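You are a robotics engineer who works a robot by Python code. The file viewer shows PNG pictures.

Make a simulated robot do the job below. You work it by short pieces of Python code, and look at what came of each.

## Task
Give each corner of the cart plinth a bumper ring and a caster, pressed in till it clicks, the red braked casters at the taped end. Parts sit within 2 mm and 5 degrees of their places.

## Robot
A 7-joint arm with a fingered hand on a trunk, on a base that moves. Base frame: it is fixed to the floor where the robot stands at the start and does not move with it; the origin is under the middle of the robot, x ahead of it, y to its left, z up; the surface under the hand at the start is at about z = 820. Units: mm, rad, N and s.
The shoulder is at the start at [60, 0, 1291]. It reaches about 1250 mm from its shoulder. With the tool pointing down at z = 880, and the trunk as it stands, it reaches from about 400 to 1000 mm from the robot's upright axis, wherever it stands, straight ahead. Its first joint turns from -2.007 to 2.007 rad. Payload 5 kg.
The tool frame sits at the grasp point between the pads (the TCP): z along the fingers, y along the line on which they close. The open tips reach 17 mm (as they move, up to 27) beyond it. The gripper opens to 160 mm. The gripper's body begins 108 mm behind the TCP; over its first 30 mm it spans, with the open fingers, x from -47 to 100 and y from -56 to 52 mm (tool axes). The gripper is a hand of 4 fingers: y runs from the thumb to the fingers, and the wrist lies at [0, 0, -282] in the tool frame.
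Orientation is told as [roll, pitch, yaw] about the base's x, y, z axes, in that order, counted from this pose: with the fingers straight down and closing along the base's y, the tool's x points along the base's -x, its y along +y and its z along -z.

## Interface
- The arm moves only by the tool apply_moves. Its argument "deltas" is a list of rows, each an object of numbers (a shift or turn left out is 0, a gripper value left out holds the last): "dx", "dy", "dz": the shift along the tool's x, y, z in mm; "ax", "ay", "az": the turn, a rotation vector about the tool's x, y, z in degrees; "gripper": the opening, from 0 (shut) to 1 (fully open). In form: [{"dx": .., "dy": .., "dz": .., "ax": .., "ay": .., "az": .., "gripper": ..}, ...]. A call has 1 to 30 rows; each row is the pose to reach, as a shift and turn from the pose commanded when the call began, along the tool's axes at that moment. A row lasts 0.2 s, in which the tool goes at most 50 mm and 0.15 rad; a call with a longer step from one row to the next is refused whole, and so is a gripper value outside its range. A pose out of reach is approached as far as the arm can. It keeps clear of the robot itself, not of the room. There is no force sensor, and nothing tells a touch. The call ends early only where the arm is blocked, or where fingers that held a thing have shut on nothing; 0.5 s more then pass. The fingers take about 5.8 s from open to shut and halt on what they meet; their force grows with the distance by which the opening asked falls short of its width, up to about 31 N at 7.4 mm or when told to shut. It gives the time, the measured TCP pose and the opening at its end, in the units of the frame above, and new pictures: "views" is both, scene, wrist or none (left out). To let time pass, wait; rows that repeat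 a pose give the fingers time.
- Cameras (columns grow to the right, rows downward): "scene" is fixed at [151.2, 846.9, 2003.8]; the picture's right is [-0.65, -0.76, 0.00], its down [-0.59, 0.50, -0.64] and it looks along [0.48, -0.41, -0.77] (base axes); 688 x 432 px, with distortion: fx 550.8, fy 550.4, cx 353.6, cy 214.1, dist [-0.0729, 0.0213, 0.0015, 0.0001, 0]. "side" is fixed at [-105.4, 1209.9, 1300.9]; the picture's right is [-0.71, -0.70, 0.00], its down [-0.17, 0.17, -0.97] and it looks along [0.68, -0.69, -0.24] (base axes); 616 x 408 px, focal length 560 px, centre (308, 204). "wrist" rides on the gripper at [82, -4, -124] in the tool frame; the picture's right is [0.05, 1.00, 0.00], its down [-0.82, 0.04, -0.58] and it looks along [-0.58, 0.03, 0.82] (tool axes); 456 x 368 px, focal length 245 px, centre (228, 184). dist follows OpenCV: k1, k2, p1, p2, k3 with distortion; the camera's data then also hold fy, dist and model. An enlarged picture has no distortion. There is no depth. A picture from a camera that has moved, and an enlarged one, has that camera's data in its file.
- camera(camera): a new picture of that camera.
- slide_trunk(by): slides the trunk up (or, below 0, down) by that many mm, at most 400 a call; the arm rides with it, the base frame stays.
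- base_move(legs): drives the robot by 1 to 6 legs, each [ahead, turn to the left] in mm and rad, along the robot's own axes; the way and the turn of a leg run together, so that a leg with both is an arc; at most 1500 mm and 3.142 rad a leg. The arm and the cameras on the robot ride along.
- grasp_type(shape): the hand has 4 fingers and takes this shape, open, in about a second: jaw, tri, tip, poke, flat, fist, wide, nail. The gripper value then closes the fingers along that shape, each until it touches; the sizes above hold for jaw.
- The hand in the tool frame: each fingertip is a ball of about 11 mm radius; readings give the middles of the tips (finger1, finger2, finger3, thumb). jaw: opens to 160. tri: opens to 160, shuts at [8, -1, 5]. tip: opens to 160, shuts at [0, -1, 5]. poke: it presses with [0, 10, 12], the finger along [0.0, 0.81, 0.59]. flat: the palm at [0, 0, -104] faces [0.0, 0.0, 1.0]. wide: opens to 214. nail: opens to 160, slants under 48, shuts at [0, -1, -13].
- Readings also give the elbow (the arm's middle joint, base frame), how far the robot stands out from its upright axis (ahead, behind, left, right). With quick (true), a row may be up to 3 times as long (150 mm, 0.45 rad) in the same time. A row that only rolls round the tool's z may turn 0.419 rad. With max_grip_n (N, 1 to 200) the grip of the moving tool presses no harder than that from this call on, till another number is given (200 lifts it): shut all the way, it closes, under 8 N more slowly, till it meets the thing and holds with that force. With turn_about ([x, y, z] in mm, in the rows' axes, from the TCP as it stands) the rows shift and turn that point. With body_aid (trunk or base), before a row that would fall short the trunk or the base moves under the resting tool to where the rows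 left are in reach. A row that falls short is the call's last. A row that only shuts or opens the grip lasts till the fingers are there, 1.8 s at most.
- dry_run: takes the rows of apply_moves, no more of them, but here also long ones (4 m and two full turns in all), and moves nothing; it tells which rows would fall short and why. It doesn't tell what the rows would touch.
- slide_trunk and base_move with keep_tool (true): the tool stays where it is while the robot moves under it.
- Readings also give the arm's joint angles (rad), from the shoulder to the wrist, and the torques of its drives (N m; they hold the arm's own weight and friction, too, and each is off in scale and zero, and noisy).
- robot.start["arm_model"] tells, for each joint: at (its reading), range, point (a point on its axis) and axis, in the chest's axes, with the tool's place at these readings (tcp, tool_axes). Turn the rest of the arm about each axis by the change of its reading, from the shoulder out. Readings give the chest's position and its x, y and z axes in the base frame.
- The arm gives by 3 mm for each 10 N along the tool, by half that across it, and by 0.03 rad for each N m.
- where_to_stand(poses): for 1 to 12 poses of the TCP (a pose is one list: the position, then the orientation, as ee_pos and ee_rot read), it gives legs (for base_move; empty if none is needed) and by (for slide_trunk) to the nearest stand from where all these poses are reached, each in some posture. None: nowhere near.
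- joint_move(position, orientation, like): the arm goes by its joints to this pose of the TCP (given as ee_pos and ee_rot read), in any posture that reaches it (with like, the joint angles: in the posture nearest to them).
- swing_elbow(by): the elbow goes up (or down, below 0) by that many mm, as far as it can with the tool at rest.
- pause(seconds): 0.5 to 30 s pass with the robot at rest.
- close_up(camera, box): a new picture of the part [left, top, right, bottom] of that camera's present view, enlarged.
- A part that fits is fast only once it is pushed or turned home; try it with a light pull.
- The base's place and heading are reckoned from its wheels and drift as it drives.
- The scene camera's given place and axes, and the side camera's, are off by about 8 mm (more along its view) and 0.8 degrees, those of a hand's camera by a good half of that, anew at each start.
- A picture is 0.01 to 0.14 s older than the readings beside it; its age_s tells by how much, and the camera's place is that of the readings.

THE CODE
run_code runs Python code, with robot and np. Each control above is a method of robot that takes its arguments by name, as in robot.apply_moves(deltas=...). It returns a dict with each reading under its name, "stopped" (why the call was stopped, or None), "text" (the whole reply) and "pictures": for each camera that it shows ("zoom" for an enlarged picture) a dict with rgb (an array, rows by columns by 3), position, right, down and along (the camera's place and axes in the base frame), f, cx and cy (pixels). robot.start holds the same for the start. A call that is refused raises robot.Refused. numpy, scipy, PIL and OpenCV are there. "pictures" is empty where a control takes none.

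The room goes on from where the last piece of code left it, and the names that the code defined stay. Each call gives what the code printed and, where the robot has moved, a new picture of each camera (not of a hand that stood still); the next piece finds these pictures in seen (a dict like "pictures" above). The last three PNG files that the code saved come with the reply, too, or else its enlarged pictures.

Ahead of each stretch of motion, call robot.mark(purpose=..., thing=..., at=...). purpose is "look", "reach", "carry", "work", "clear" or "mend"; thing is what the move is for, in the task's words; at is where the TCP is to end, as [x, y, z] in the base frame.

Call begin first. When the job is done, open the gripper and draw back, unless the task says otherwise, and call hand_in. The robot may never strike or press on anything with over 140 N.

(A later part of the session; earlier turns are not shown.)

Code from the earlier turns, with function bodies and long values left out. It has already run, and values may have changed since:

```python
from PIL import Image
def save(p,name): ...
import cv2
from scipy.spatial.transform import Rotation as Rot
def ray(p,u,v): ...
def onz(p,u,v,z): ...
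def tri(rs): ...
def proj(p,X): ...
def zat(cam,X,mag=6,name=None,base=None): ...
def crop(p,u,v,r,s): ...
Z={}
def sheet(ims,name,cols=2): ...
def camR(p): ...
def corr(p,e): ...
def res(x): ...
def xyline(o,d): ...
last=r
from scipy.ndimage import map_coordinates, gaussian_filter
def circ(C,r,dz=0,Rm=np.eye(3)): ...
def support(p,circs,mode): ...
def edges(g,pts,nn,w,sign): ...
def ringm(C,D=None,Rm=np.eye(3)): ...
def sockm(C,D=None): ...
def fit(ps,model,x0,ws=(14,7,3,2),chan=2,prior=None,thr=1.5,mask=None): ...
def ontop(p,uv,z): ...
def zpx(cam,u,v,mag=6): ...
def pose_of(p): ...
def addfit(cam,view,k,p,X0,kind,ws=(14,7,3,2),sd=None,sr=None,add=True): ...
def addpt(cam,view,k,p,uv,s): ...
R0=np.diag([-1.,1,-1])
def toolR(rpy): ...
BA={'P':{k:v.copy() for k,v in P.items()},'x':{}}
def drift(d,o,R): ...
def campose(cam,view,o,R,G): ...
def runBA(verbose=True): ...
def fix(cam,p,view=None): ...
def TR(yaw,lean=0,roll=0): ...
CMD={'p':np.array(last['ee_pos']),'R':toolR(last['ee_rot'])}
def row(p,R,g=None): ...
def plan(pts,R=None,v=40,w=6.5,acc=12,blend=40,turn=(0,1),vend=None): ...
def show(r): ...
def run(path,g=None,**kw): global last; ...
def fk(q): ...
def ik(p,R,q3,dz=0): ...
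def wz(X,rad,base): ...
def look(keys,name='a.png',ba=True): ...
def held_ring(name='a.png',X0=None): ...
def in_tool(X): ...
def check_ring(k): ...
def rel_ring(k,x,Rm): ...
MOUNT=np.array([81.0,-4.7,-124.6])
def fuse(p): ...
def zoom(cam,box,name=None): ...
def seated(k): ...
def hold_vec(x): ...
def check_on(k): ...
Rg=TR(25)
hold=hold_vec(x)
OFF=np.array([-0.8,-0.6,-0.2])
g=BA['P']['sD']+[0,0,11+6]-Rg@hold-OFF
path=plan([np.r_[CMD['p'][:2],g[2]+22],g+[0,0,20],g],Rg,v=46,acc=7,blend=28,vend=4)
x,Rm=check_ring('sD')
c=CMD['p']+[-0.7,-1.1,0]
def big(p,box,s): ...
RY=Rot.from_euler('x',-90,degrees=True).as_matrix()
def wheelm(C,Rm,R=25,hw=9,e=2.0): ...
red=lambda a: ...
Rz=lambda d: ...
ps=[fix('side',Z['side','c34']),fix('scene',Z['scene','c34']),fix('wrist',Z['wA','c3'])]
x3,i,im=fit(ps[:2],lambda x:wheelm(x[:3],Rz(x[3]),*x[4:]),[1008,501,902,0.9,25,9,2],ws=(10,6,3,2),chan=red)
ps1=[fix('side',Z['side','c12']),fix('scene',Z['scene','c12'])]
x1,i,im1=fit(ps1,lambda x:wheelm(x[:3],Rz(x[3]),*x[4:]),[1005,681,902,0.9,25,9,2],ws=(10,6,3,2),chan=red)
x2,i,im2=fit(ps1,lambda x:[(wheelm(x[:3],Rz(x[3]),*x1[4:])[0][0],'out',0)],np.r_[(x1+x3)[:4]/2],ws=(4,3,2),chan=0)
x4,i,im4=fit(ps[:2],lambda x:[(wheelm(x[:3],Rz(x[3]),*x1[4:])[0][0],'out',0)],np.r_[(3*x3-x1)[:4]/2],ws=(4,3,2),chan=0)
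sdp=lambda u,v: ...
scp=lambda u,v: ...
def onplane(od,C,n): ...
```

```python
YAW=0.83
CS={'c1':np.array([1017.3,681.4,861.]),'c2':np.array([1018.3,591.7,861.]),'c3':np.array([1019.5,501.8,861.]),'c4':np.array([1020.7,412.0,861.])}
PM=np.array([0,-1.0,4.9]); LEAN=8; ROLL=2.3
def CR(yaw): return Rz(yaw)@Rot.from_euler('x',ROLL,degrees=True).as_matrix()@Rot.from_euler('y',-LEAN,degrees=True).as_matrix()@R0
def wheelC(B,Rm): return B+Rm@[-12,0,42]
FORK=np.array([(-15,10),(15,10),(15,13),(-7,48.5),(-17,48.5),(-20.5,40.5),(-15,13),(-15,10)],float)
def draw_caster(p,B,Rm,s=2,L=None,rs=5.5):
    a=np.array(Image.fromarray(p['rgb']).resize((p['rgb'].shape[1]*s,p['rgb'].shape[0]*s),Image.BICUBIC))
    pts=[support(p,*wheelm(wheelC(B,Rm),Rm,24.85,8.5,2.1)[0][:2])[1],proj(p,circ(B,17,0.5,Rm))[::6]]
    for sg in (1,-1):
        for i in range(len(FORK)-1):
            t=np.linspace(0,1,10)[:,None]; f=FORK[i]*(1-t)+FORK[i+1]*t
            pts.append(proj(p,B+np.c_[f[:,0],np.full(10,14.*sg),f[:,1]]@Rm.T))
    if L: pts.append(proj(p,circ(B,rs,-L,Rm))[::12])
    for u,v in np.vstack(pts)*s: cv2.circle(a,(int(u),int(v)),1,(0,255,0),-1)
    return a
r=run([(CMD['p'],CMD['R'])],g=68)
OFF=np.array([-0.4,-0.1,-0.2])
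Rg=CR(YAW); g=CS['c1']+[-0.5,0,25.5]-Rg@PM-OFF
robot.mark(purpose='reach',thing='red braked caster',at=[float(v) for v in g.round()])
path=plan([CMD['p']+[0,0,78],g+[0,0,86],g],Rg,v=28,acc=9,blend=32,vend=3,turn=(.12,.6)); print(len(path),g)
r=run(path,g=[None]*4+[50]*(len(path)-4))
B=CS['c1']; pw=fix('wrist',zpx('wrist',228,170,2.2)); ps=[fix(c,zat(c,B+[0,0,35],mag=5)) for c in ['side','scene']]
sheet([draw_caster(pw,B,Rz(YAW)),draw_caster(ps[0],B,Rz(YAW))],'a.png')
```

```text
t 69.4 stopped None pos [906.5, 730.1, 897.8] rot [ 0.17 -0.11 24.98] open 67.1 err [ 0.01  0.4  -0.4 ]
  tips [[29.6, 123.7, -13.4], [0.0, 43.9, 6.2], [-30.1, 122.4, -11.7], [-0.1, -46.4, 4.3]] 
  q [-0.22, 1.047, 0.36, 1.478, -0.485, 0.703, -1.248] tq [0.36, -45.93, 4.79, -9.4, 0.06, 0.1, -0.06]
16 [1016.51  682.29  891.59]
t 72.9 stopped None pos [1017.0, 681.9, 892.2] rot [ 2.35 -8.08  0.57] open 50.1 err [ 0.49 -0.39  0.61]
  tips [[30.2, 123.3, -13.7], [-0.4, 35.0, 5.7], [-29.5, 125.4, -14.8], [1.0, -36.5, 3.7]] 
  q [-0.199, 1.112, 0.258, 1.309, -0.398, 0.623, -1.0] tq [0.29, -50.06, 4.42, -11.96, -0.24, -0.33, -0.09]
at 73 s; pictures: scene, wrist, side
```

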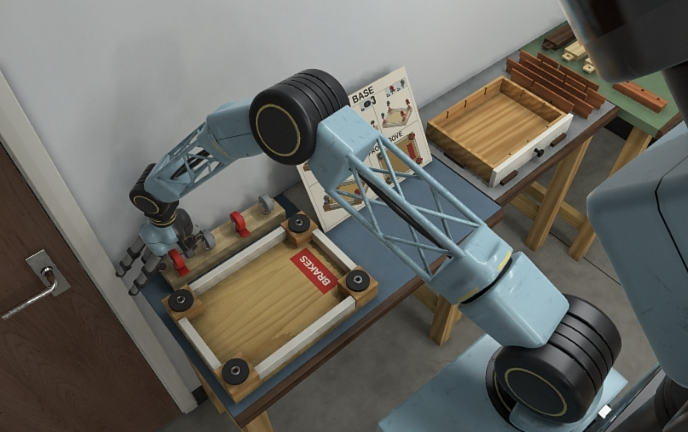

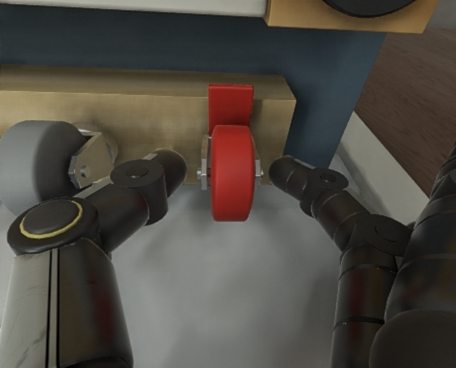

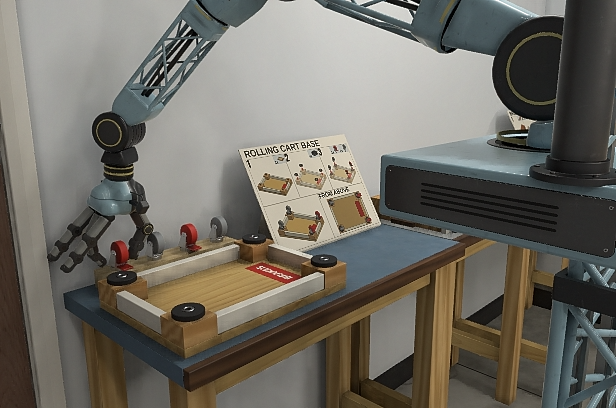

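```python
def fit_wheel(ps,B,Rm,chan=red,sg=-1,ws=(10,6,3,2),rot=True,sp=3,sr=3):
    def pose(x): return B+x[:3],Rot.from_rotvec(np.radians(x[3:])).as_matrix()@Rm
    def mdl(x):
        b,R=pose(x); return [(wheelm(wheelC(b,R),R,24.9,8.5,2.1)[0][0],'out',sg)]
    x,i,ims=fit(ps,mdl,np.zeros(6),ws=ws,chan=chan,prior=lambda x:x/np.r_[[sp]*3,[sr if rot else .01]*3])
    print('wheel fit',x,i); return pose(x)
b,R=fit_wheel([pw],B,Rz(YAW),rot=False)
Rt=toolR(last['ee_rot']); print('tips rel. stem',[np.array(last['ee_pos'])+Rt@np.array(t)-b for t in last['fingertips']][1::2])
sheet([draw_caster(pw,B,Rz(YAW)),draw_caster(ps[0],B,Rz(YAW))[100:750,200:1000]],'d.png')
```

```text
wheel fit [ 0.41  0.31 -0.98 -0.    0.   -0.  ] {'n': 90, 'inl': 74, 'med': 0.22}
tips rel. stem [array([-0.07, 35.4 , 28.02]), array([ -0.61, -36.13,  26.9 ])]
at 73 s; pictures: d.png
```

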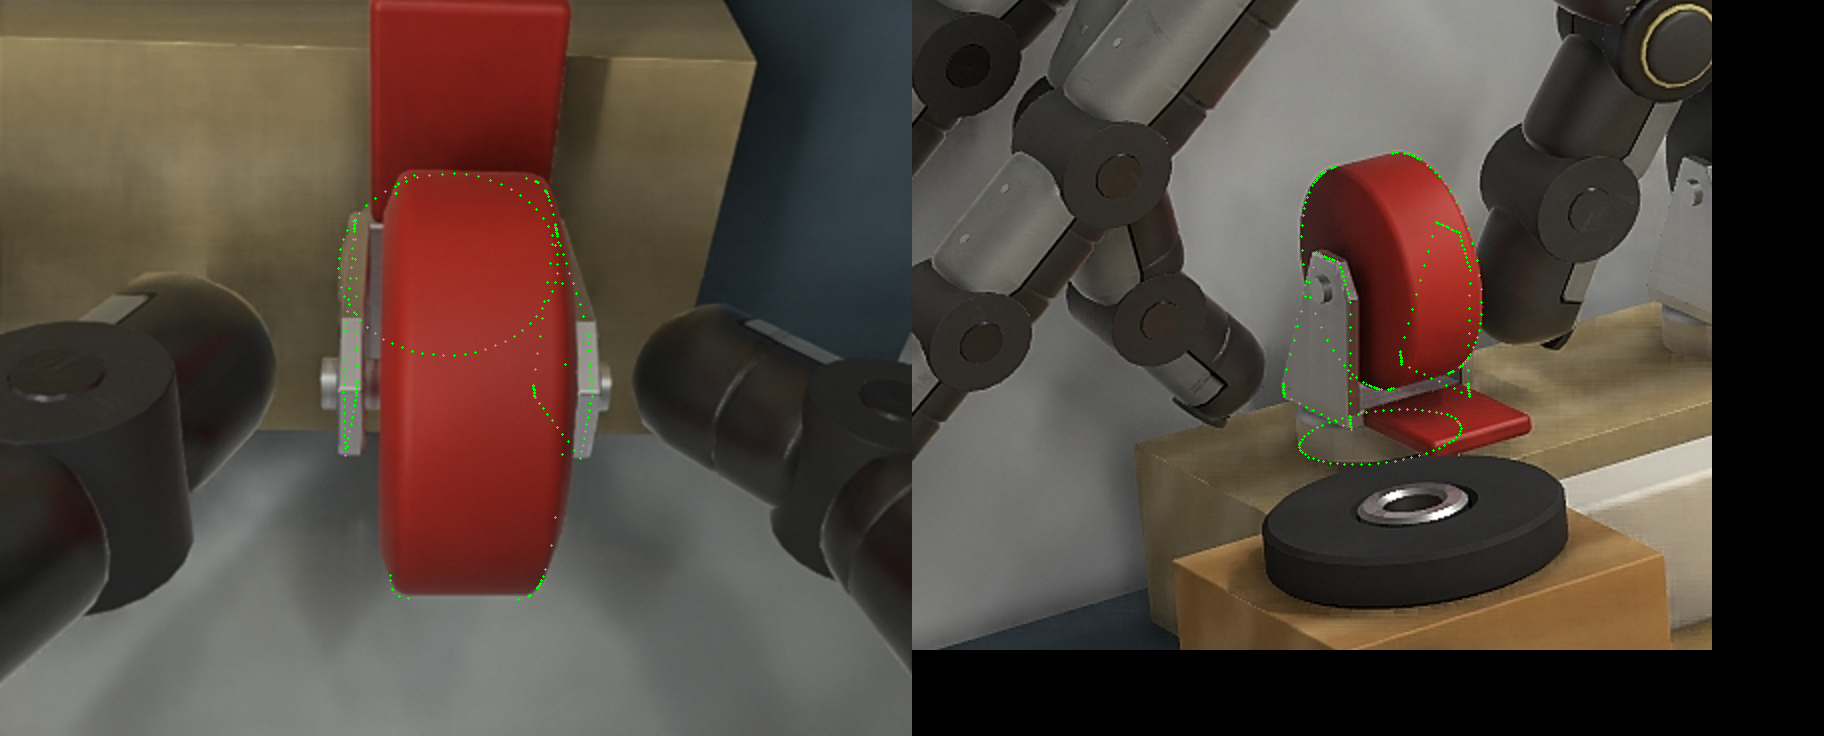

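```python
c=CMD['p']+[-0.4,0,-1.3]
r=run([(c,CMD['R']),(c,CMD['R'])],g=0,max_grip_n=200)
pw=fix('wrist',zpx('wrist',228,170,2.2)); p2=fix('side',zat('side',B+[0,0,35],mag=5))
b,R=fit_wheel([pw,p2],B,Rz(YAW))
sheet([draw_caster(pw,B,Rz(YAW)),draw_caster(p2,B,Rz(YAW))[100:750,200:1000]],'e.png')
if 22<last['opening']<31:
    robot.mark(purpose='carry',thing='red braked caster',at=[681,375,921])
    HB=CMD['R'].T@(B-CMD['p']); HR=CMD['R'].T@Rz(YAW)
    r=run(plan([CMD['p']+[0,0,55]],v=16,acc=5,vend=10))
    Bn=CMD['p']+CMD['R']@HB
    pw=fix('wrist',zpx('wrist',228,170,2.2)); p2=fix('side',zat('side',Bn+[0,0,15],mag=6)); p3=fix('scene',zat('scene',Bn+[0,0,15],mag=6))
    sheet([draw_caster(pw,Bn,Rz(YAW))[:,200:750],draw_caster(p2,Bn,Rz(YAW),L=25)[:,350:900],draw_caster(p3,Bn,Rz(YAW),L=25)[:,400:950]],'f.png',3)
```

```text
t 73.8 stopped None pos [1016.3, 682.4, 890.1] rot [ 2.35 -8.08  0.57] open 34.1 err [ 0.19  0.11 -0.19]
  tips [[30.2, 123.3, -13.7], [-0.1, 27.5, 6.2], [-29.5, 125.4, -14.8], [-0.6, -29.5, 3.8]] 
  q [-0.199, 1.114, 0.258, 1.311, -0.4, 0.621, -0.998] tq [0.78, -49.83, 3.59, -11.22, -0.13, -0.34, -0.04]
wheel fit [ 0.24 -0.08 -0.23 -0.31  0.02 -0.68] {'n': 173, 'inl': 140, 'med': 0.28}
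at 74 s; pictures: scene, wrist, side, e.png
```

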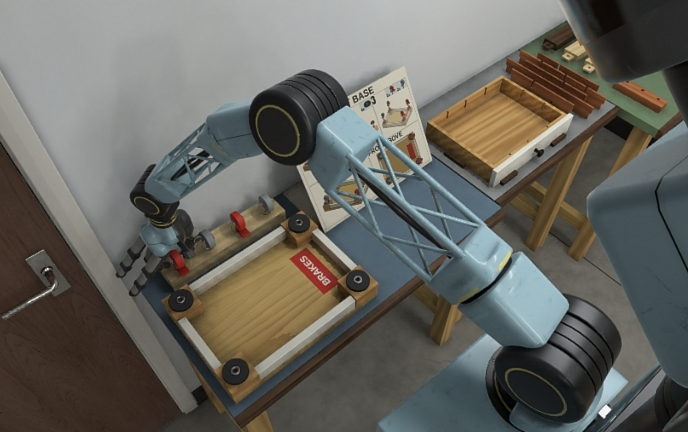

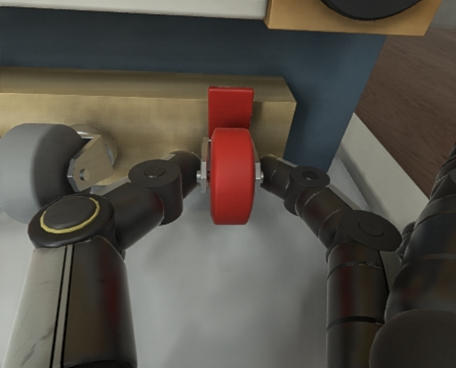

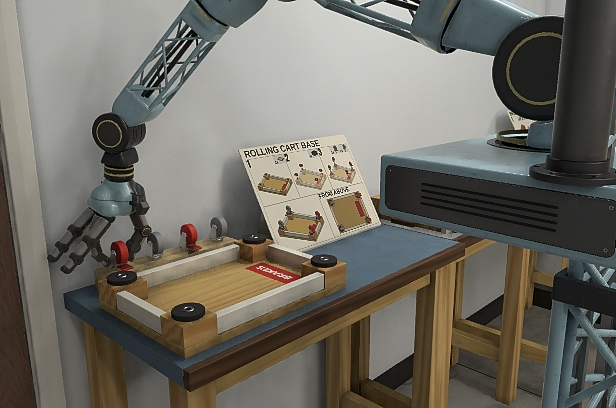

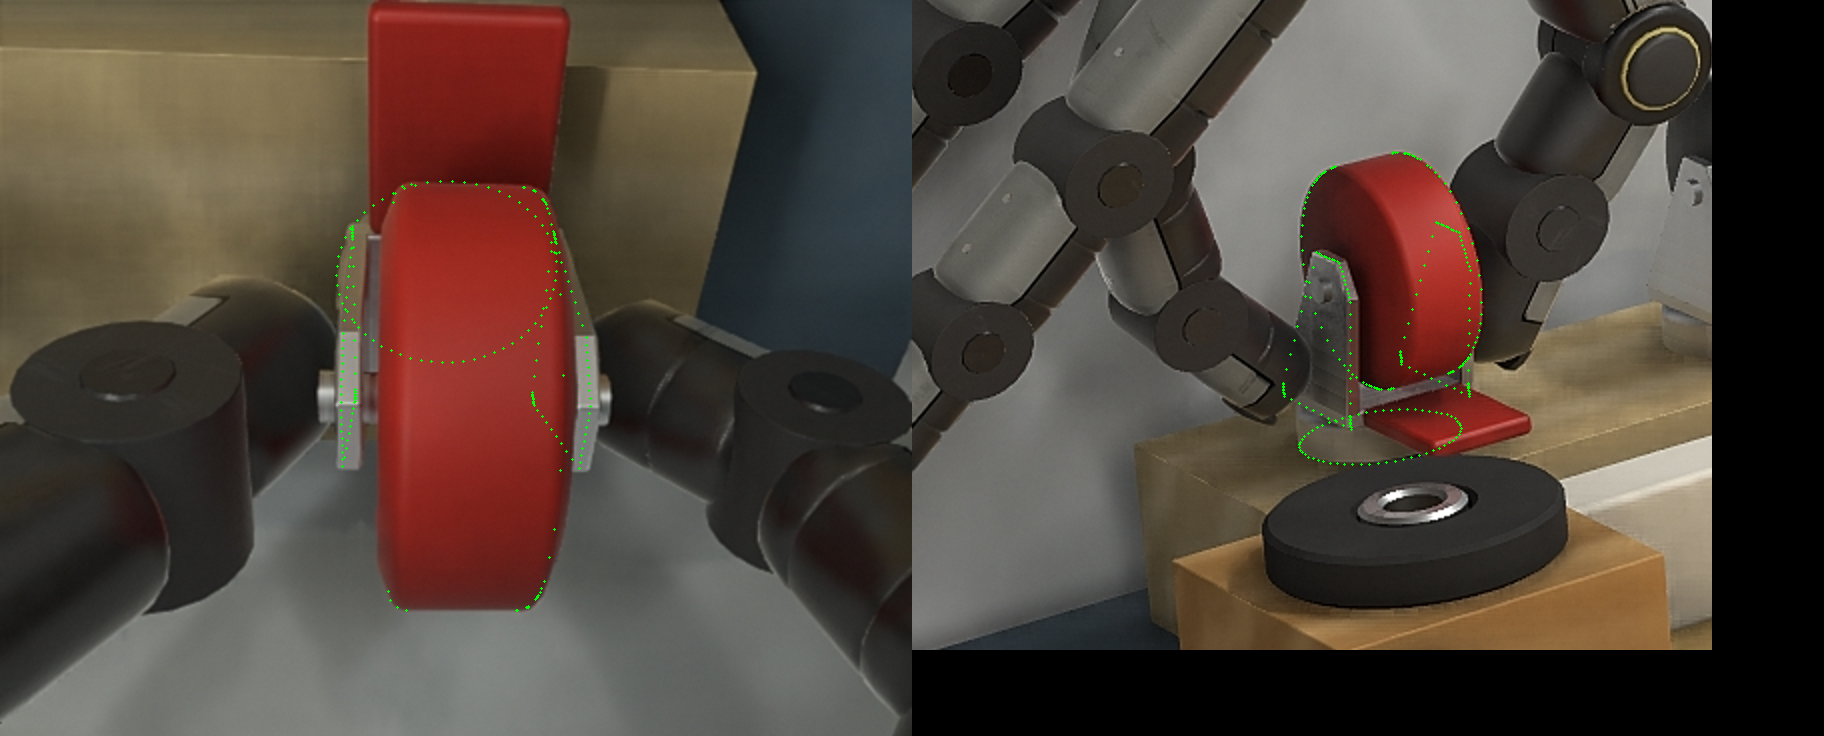

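```python
pw=fix('wrist',zpx('wrist',228,170,2.2)); p2=fix('side',zat('side',B+[0,0,35],mag=6))
b,R=fit_wheel([pw,p2],B,Rz(YAW))
sheet([draw_caster(pw,B,Rz(YAW)),draw_caster(p2,B,Rz(YAW))[100:750,200:1000]],'g.png')
```

```text
wheel fit [ 0.21 -0.09 -0.22 -0.35  0.06 -0.8 ] {'n': 173, 'inl': 140, 'med': 0.3}
at 74 s; pictures: g.png
```

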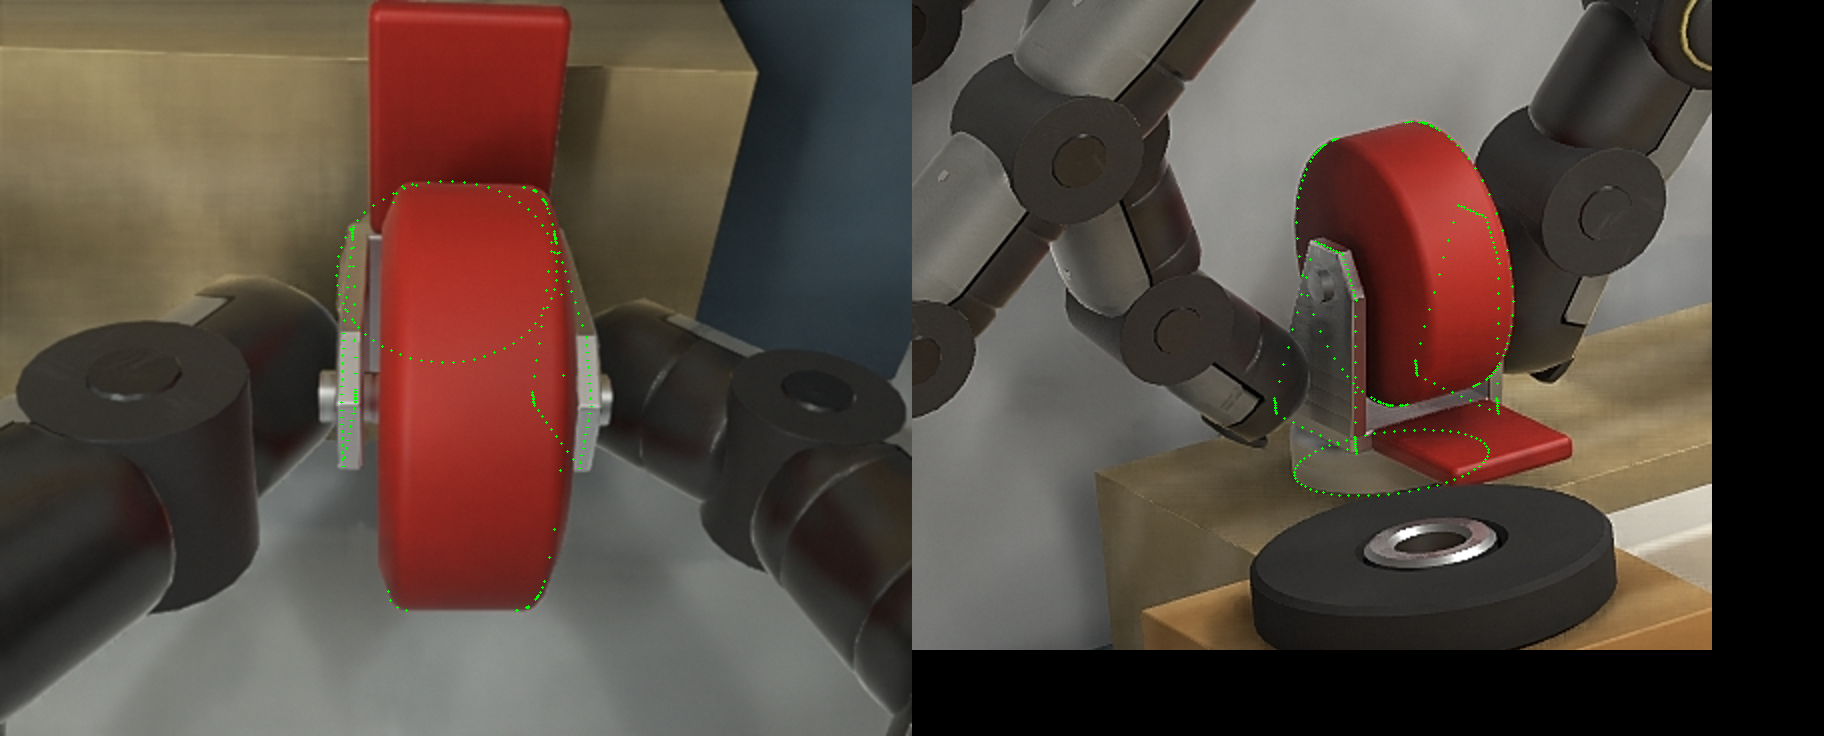

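```python
r=run([(CMD['p'],CMD['R'])]*4,g=0)
pw=fix('wrist',zpx('wrist',228,170,2.2)); p2=fix('side',zat('side',B+[0,0,35],mag=6))
b,R=fit_wheel([pw,p2],B,Rz(YAW))
sheet([draw_caster(pw,B,Rz(YAW)),draw_caster(p2,B,Rz(YAW))[100:750,200:1000]],'h.png')
```

```text
t 75.3 stopped None pos [1016.4, 682.4, 889.6] rot [ 2.35 -8.08  0.57] open 26.7 err [ 0.29  0.11 -0.69]
  tips [[30.4, 104.3, 1.7], [0.5, 21.6, 5.3], [-30.2, 101.1, 1.5], [0.4, -24.2, 2.5]] 
  q [-0.199, 1.114, 0.258, 1.309, -0.4, 0.62, -0.998] tq [0.79, -51.38, 3.81, -12.35, -0.13, -0.35, -0.08]
wheel fit [-0.01 -0.24  0.12 -0.96  0.03 -1.09] {'n': 173, 'inl': 130, 'med': 0.26}
at 75 s; pictures: scene, wrist, side, h.png
```

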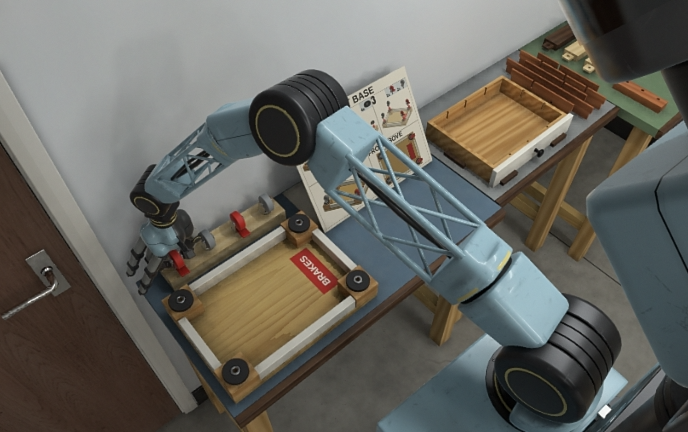

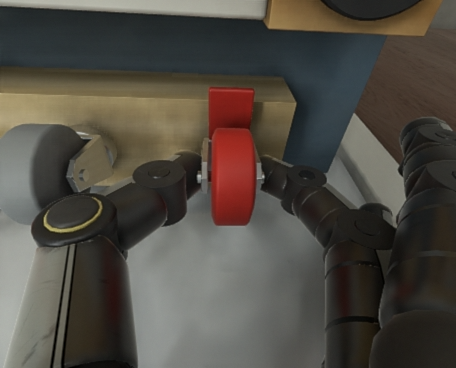

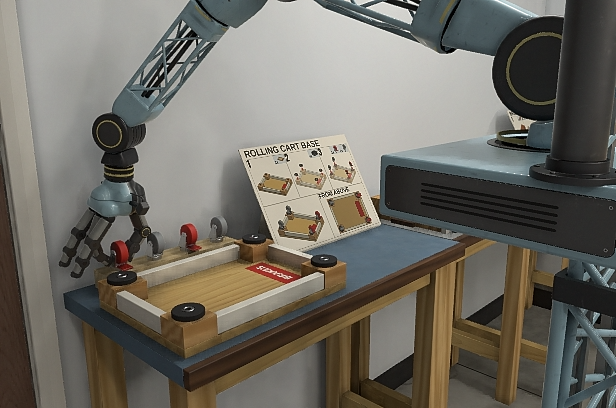

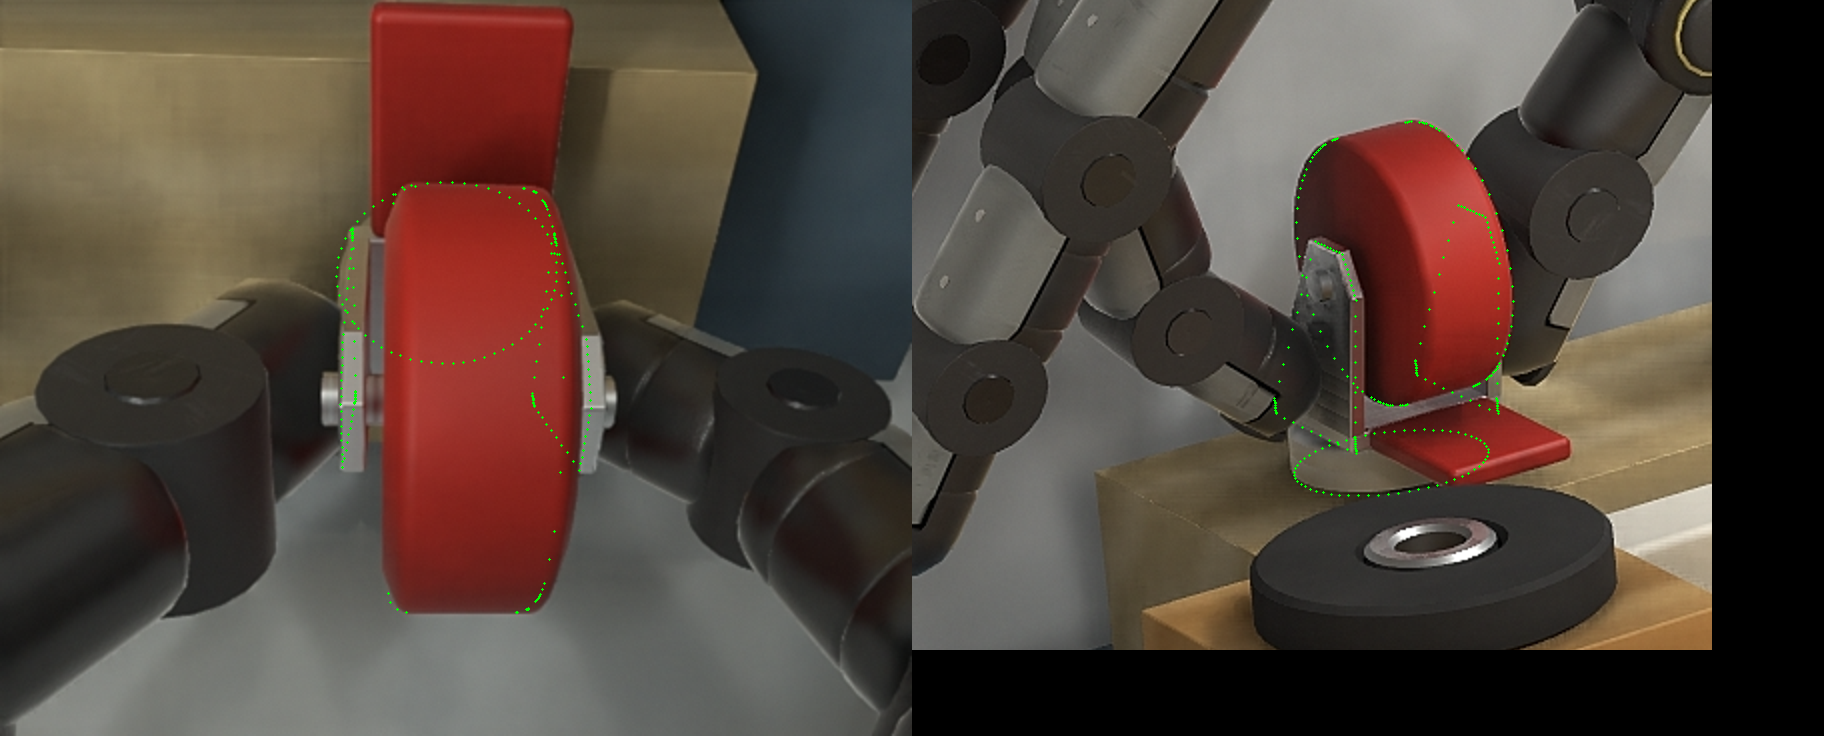

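```python
robot.mark(purpose='carry',thing='red braked caster',at=[681,375,920])
HB=CMD['R'].T@(B-CMD['p']); HR=CMD['R'].T@Rz(YAW)
r=run(plan([CMD['p']+[0,0,62]],v=18,acc=5,vend=10))
Bn=CMD['p']+CMD['R']@HB
NI=[0]
def nm():
    NI[0]+=1; return 'v%d.png'%NI[0]
def views(Bn):
    return [fix('wrist',zpx('wrist',228,160,2.2)),fix('side',zat('side',Bn+[0,0,15],mag=6)),fix('scene',zat('scene',Bn+[0,0,15],mag=6))]
def drawall(ps,b,R,L=None):
    sheet([draw_caster(ps[0],b,R)[:,200:750],draw_caster(ps[1],b,R,L=L)[:,350:900],draw_caster(ps[2],b,R,L=L)[:,400:950]],nm(),3)
ps=views(Bn); b,R=fit_wheel(ps,Bn,Rz(YAW)); drawall(ps,b,R,25)
```

```text
t 77.3 stopped None pos [1015.9, 681.4, 952.9] rot [ 2.35 -8.08  0.57] open 26.7 err [-0.21 -0.89  0.61]
  tips [[30.4, 95.5, 5.2], [0.5, 21.6, 5.3], [-29.8, 93.9, 4.7], [0.4, -24.2, 2.5]] 
  q [-0.183, 1.026, 0.281, 1.339, -0.384, 0.682, -1.011] tq [2.27, -49.63, 4.38, -11.95, -0.16, -0.28, 0.0]
wheel fit [-0.17 -1.12  0.91 -0.89  0.04 -1.09] {'n': 255, 'inl': 155, 'med': 0.54}
at 77 s; pictures: scene, wrist, side, v1.png
```

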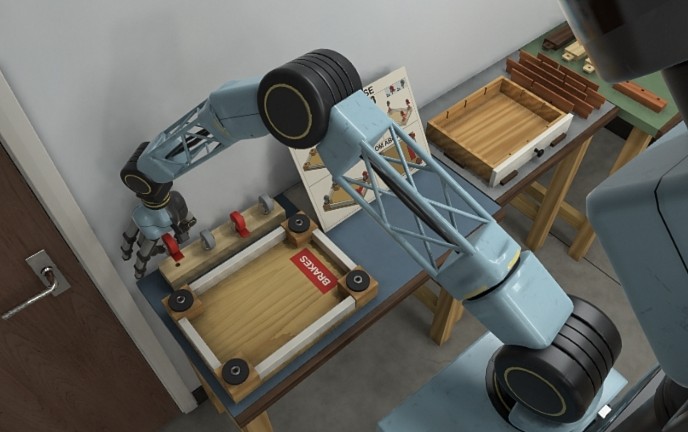

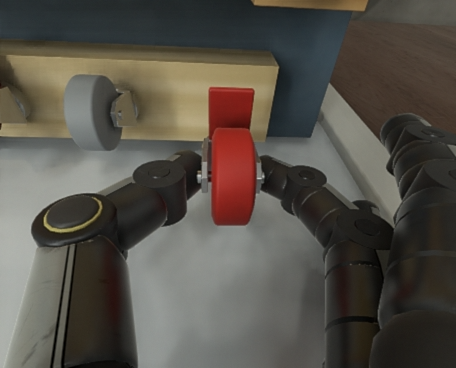

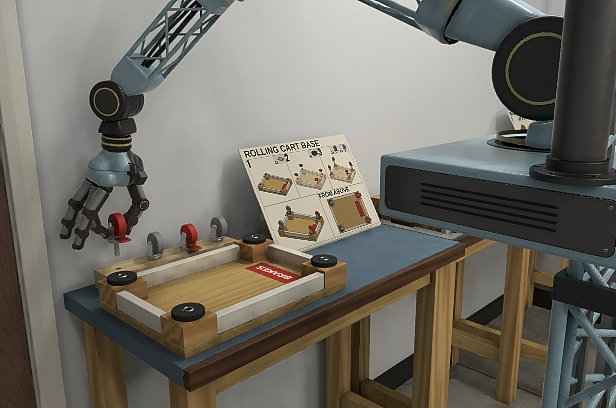

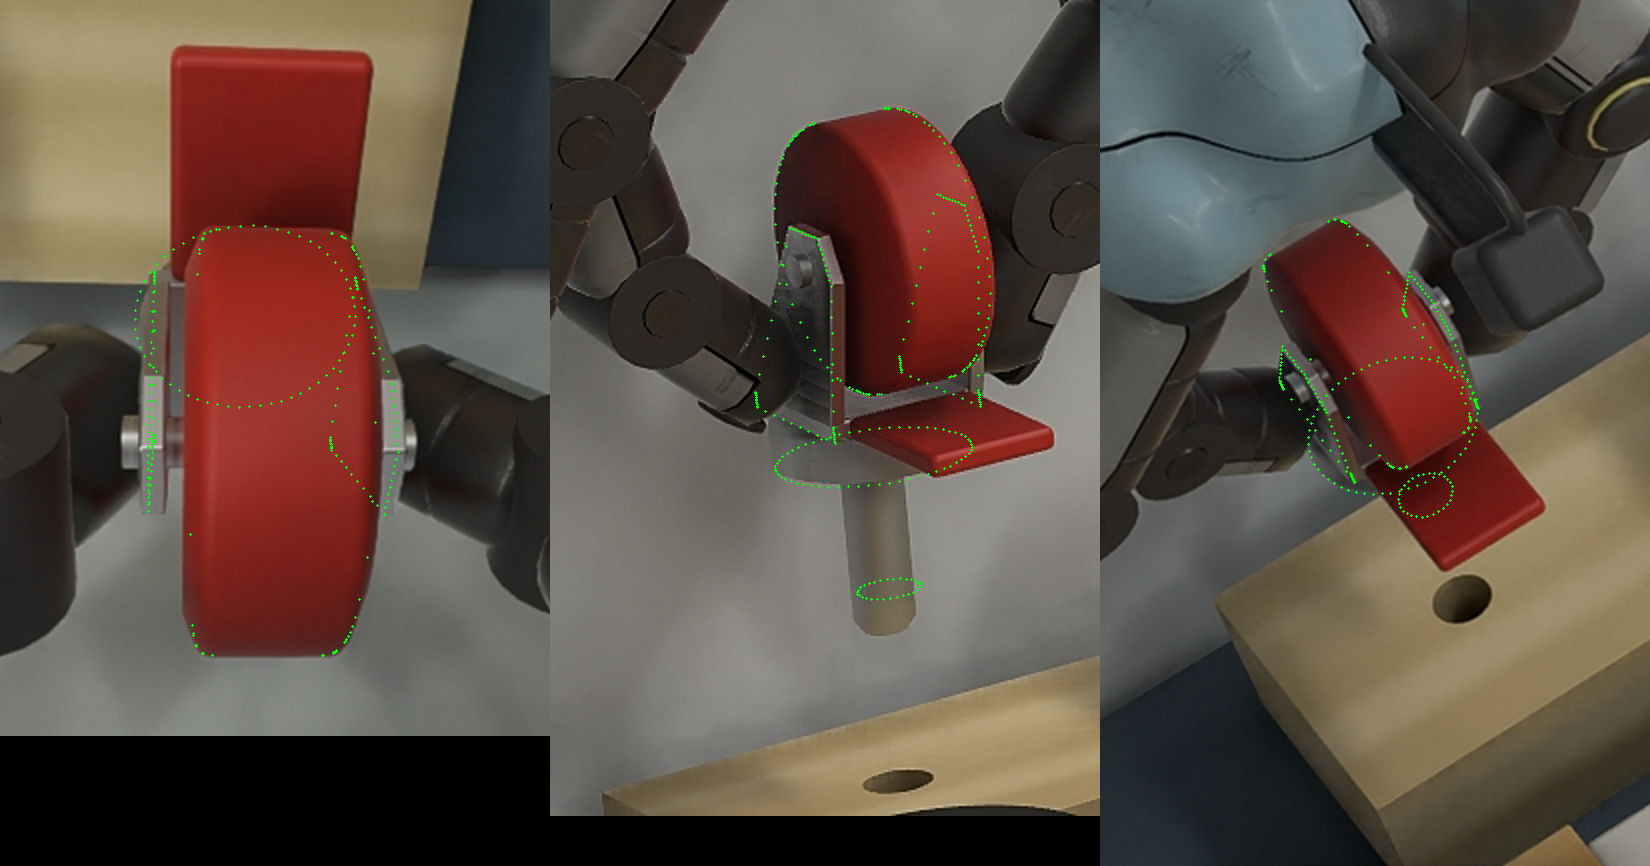

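```python
LS=33.0
print('rack hole',tri([ray(ps[1],(898-550+350)/2,782/2),ray(ps[2],(1462-1100+400)/2,599/2)]))
def stem_off(p,b,R,ds=(9,13,17,21,25,28),w=4):
    "sideways offset (mm) of the stem from the model at depths ds, and the direction it is measured in"
    out=[]; a=p['rgb'].astype(float)
    for d in ds:
        offs=[]
        n=np.cross(b-p['position'],R[:,2]); n/=np.linalg.norm(n); t=np.arange(-5.5-w,5.5+w,0.05)
        prof=0
        for dd in np.linspace(-1.5,1.5,9):
            uv=proj(p,b-R[:,2]*(d+dd)+t[:,None]*n); prof=prof+np.stack([map_coordinates(a[...,c],[uv[:,1]-.5,uv[:,0]-.5],order=1) for c in range(3)],1)
        gr=np.linalg.norm(np.gradient(gaussian_filter(prof,(3,0)),axis=0),axis=1)
        l=t[np.argmax(gr*(t<-5.5+w*.6))]; rr=t[np.argmax(gr*(t>5.5-w*.6))]; out.append((d,round(l,2),round(rr,2),round((l+rr)/2,2)))
    print('n',n,[tuple(map(float,o)) for o in out]); return n,np.array(out)
n,o=stem_off(ps[1],b,R)
wc=wheelC(b,R); tip=b-25*R[:,2]+n*np.median(o[-3:,3]); top=wc+R@[12,0,0]; ax=(top-tip)/np.linalg.norm(top-tip)
R=Rot.align_vectors([ax],[R[:,2]])[0].as_matrix()@R; b=top-42*ax; print(b,np.degrees(ax[:2]))
pc=fuse(robot.camera(camera='wrist')['pictures']['wrist'])['position']-CMD['R']@MOUNT
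HB=CMD['R'].T@(b-pc); HR=CMD['R'].T@R; print(HB)
def target(k,gap):
    Rg=Rz(90+YAW)@HR.T; return BA['P'][k]+[0,0,LS+gap]-Rg@HB-OFF,Rg
OFF=np.array([-0.3,-0.6,0.1])
g,Rg=target('sB',5)
path=plan([CMD['p']+[-25,-8,28],g+[0,0,24],g],Rg,v=34,w=7,acc=8,blend=25,vend=4,turn=(.12,.9)); print(len(path),g)
print(robot.dry_run(deltas=[row(*a) for a in path])['text'])
r=run(path)
Bn=CMD['p']+OFF+CMD['R']@HB; Rn=CMD['R']@HR
ps=views(Bn); b,R=fit_wheel(ps,Bn,Rn,ws=(6,3,2),sr=0.3); drawall(ps,b,R,LS-3)
print('tip - socket',b-LS*R[:,2]-BA['P']['sB'])
```

```text
rack hole (array([1017.03,  681.64,  861.87]), [np.float64(0.05764556947286074), np.float64(0.0576455694726894)])
n [-0.43 -0.9   0.01] [(9.0, -6.35, 4.6, -0.87), (13.0, -6.45, 4.55, -0.95), (17.0, -6.5, 4.5, -1.0), (21.0, -6.55, 4.4, -1.07), (25.0, -6.65, 4.35, -1.15), (28.0, -6.65, 4.3, -1.17)]
[1017.44  680.94  923.91] [-0.37 -0.  ]
[ 2.65 -1.86 28.72]
23 [681.5  375.23 956.99]
every row is in reach
fingertips at the last pose, as now bent (base frame): [[587.0, 342.0, 951.0], [660.0, 375.0, 952.0], [587.0, 402.0, 959.0], [706.0, 376.0, 953.0]]
t 82.3 stopped None pos [681.3, 376.0, 956.5] rot [ 2.29 -7.51 91.79] open 26.6 err [-0.2   0.77 -0.49]
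  tips [[30.4, 95.5, 5.2], [0.5, 21.6, 5.3], [-29.8, 93.9, 4.7], [0.4, -24.2, 2.5]] 
  q [0.75, 0.785, 0.724, 2.258, -0.888, 0.482, -2.534] tq [0.06, -30.97, 7.28, -3.35, -0.11, 0.09, 0.03]
wheel fit [-0.14 -0.18  0.7   0.   -0.24  0.16] {'n': 191, 'inl': 102, 'med': 0.63}
tip - socket [-0.   -0.18  5.7 ]
at 82 s; pictures: scene, wrist, side, v2.png
```

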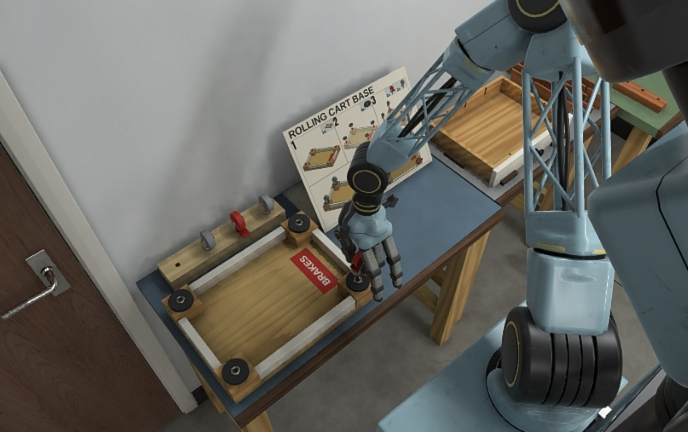

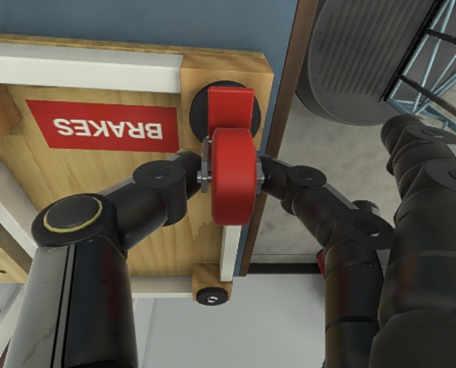

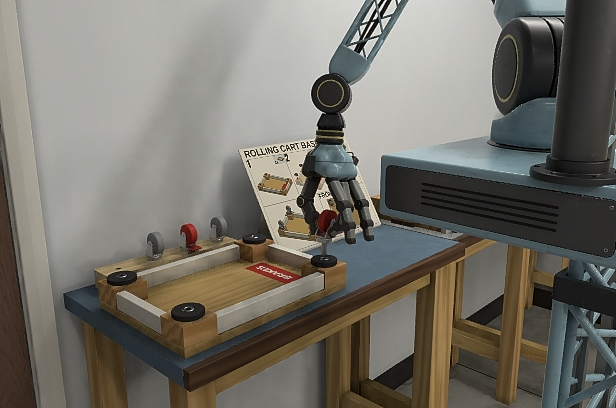

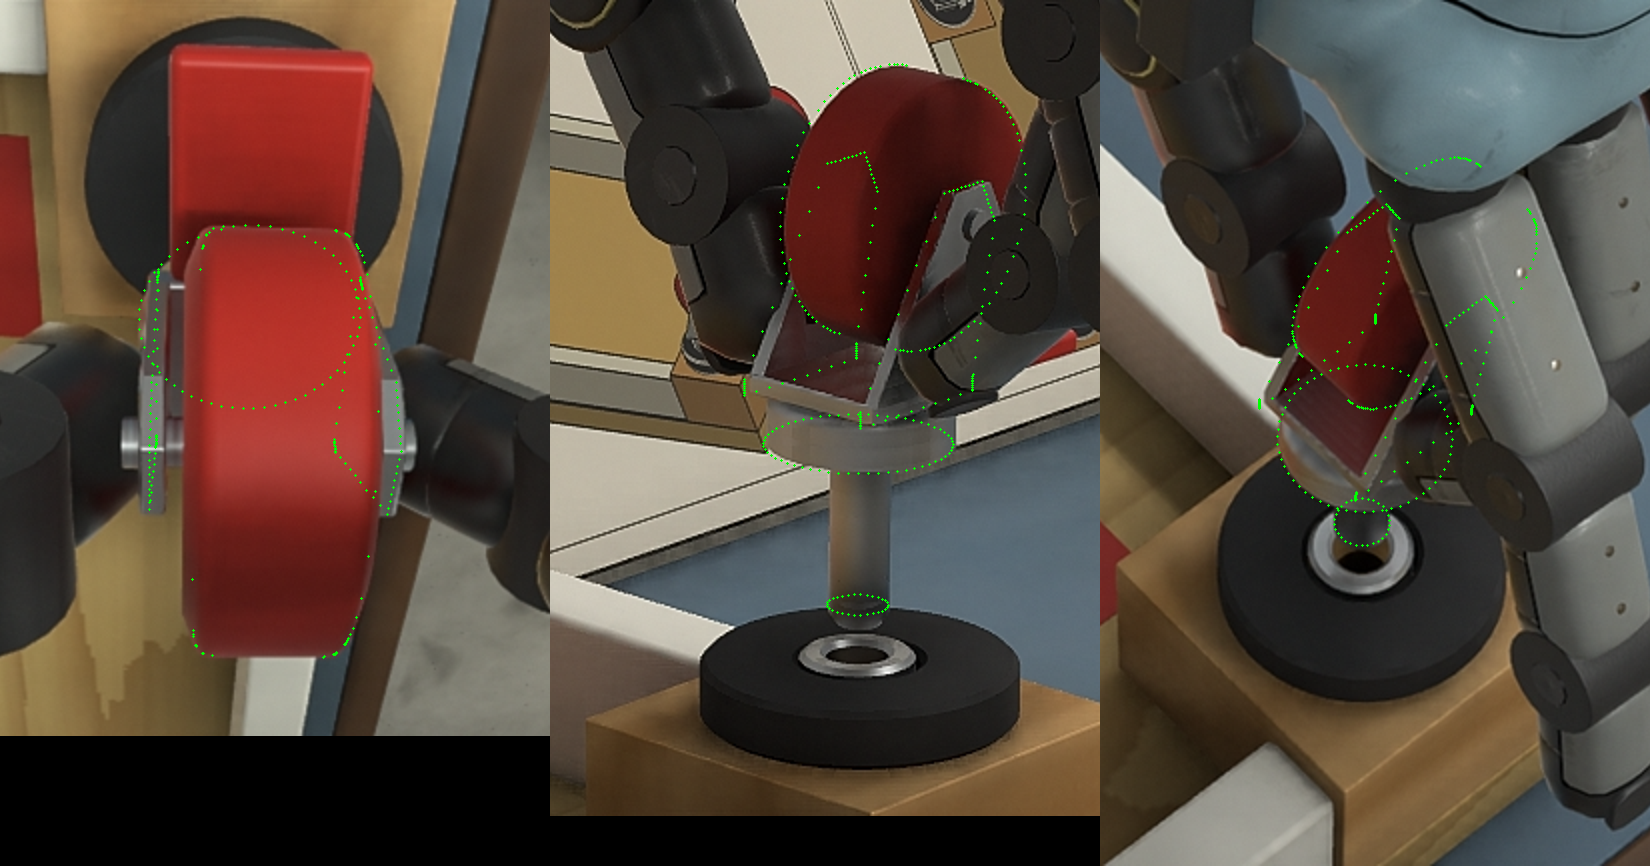

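```python
robot.mark(purpose='work',thing='red braked caster',at=[682,375,912])
c=CMD['p']+[0.2,0.3,0]; seat=c-[0,0,38.6]
r=run([(c-[0,0,d],CMD['R']) for d in [2,5,8.5,13,19,26,32,37,40,42]])
def seat_check(k,chan=red,sg=-1):
    s=BA['P'][k]; Rt=toolR(last['ee_rot']); Bn=np.r_[s[:2],max(s[2],(np.array(last['ee_pos'])+Rt@HB)[2])]
    ps=views(s); b,R=fit_wheel(ps,Bn,Rz(90+YAW),ws=(10,6,3,2),sr=0.3,chan=chan,sg=sg); print('shoulder - socket',b-s,' by hand',(np.array(last['ee_pos'])+Rt@HB)-s)
    u,v=proj(ps[1],s+[0,0,12])[0]; im,o=crop(ps[1],u,v,90,4); a=np.array(im)
    for uu,vv in (proj(ps[1],circ(s,17))[::10]-o)*4: cv2.circle(a,(int(uu),int(vv)),1,(0,255,0),-1)
    sheet([draw_caster(ps[0],b,R)[:,200:750],a],nm(),2); return b,R
b,R=seat_check('sB')
```

```text
t 84.5 stopped None pos [682.6, 376.6, 916.9] rot [ 2.35 -7.68 91.85] open 26.7 err [0.9  1.07 1.91]
  tips [[30.4, 95.5, 5.2], [0.5, 21.6, 5.3], [-29.8, 93.9, 4.7], [0.4, -24.2, 2.5]] 
  q [0.675, 0.843, 0.628, 2.243, -0.969, 0.412, -2.471] tq [2.0, -31.34, 4.78, -2.9, -0.36, 0.68, 0.0]
wheel fit [ 1.38 -0.28 -0.33  0.   -0.21  0.25] {'n': 190, 'inl': 113, 'med': 0.55}
shoulder - socket [ 1.38 -0.28 -0.33]  by hand [ 1.38  2.   -2.19]
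at 85 s; pictures: scene, wrist, side, v3.png
```

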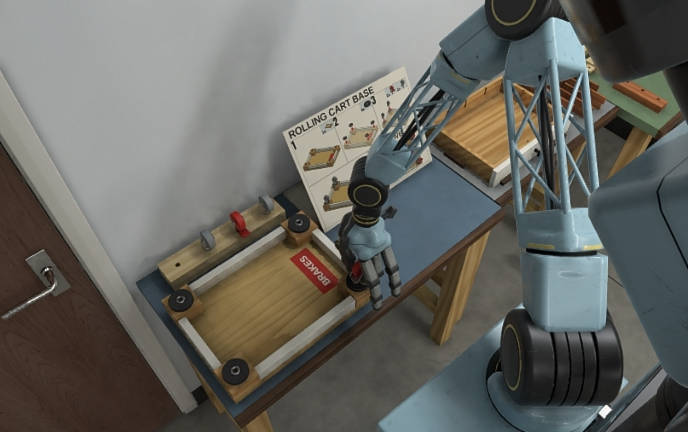

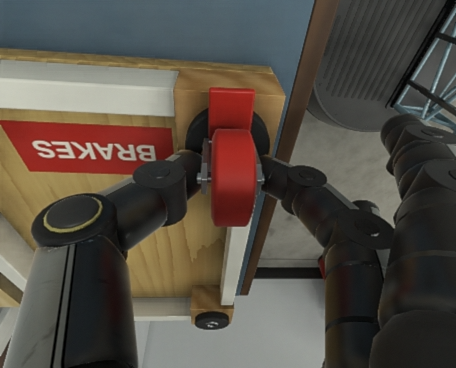

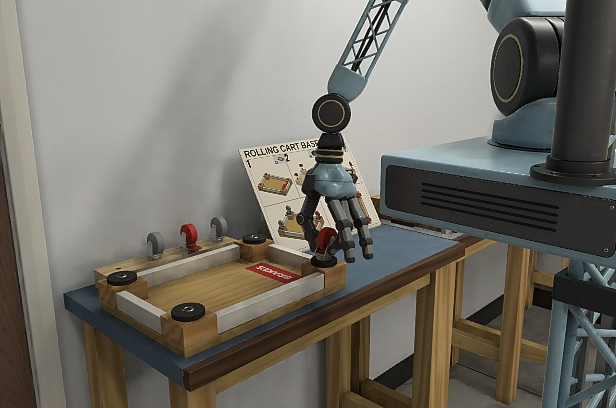

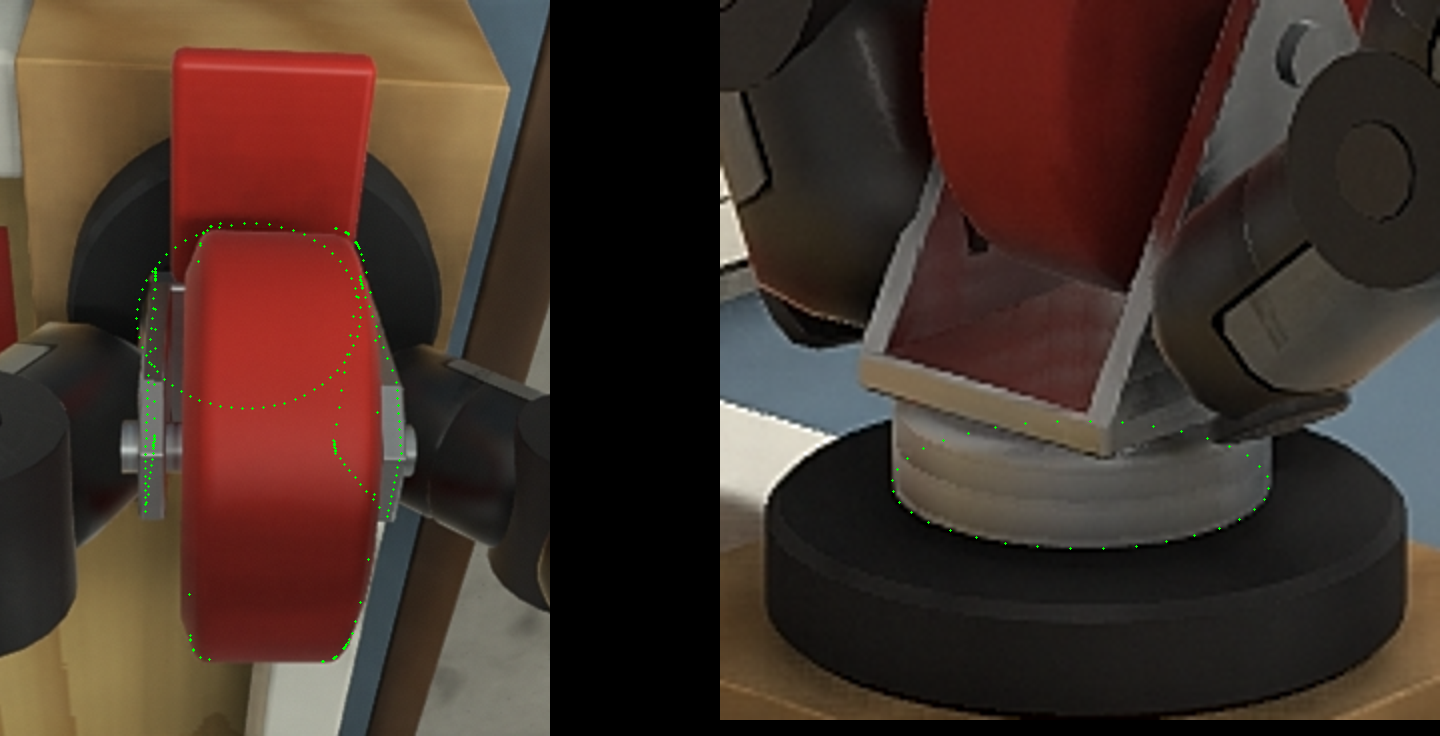

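```python
r=run([(seat-[0,0,d],CMD['R']) for d in [7,10.5,13]])
b,R=seat_check('sB')
```

```text
t 85.3 stopped None pos [681.7, 376.4, 915.0] rot [ 2.23 -7.68 91.85] open 28.2 err [-0.    0.87  9.61]
  tips [[30.4, 95.5, 5.2], [0.5, 22.7, 5.3], [-29.8, 93.9, 4.7], [-0.1, -23.6, 1.8]] 
  q [0.672, 0.846, 0.623, 2.239, -0.974, 0.41, -2.47] tq [1.77, -20.14, -0.11, -0.96, -0.65, 0.57, -0.03]
wheel fit [-0.07  0.15 -1.08  0.   -0.02 -0.11] {'n': 189, 'inl': 111, 'med': 0.56}
shoulder - socket [-0.07  0.15 -1.08]  by hand [ 0.54  1.8  -4.08]
at 85 s; pictures: scene, wrist, side, v4.png
```

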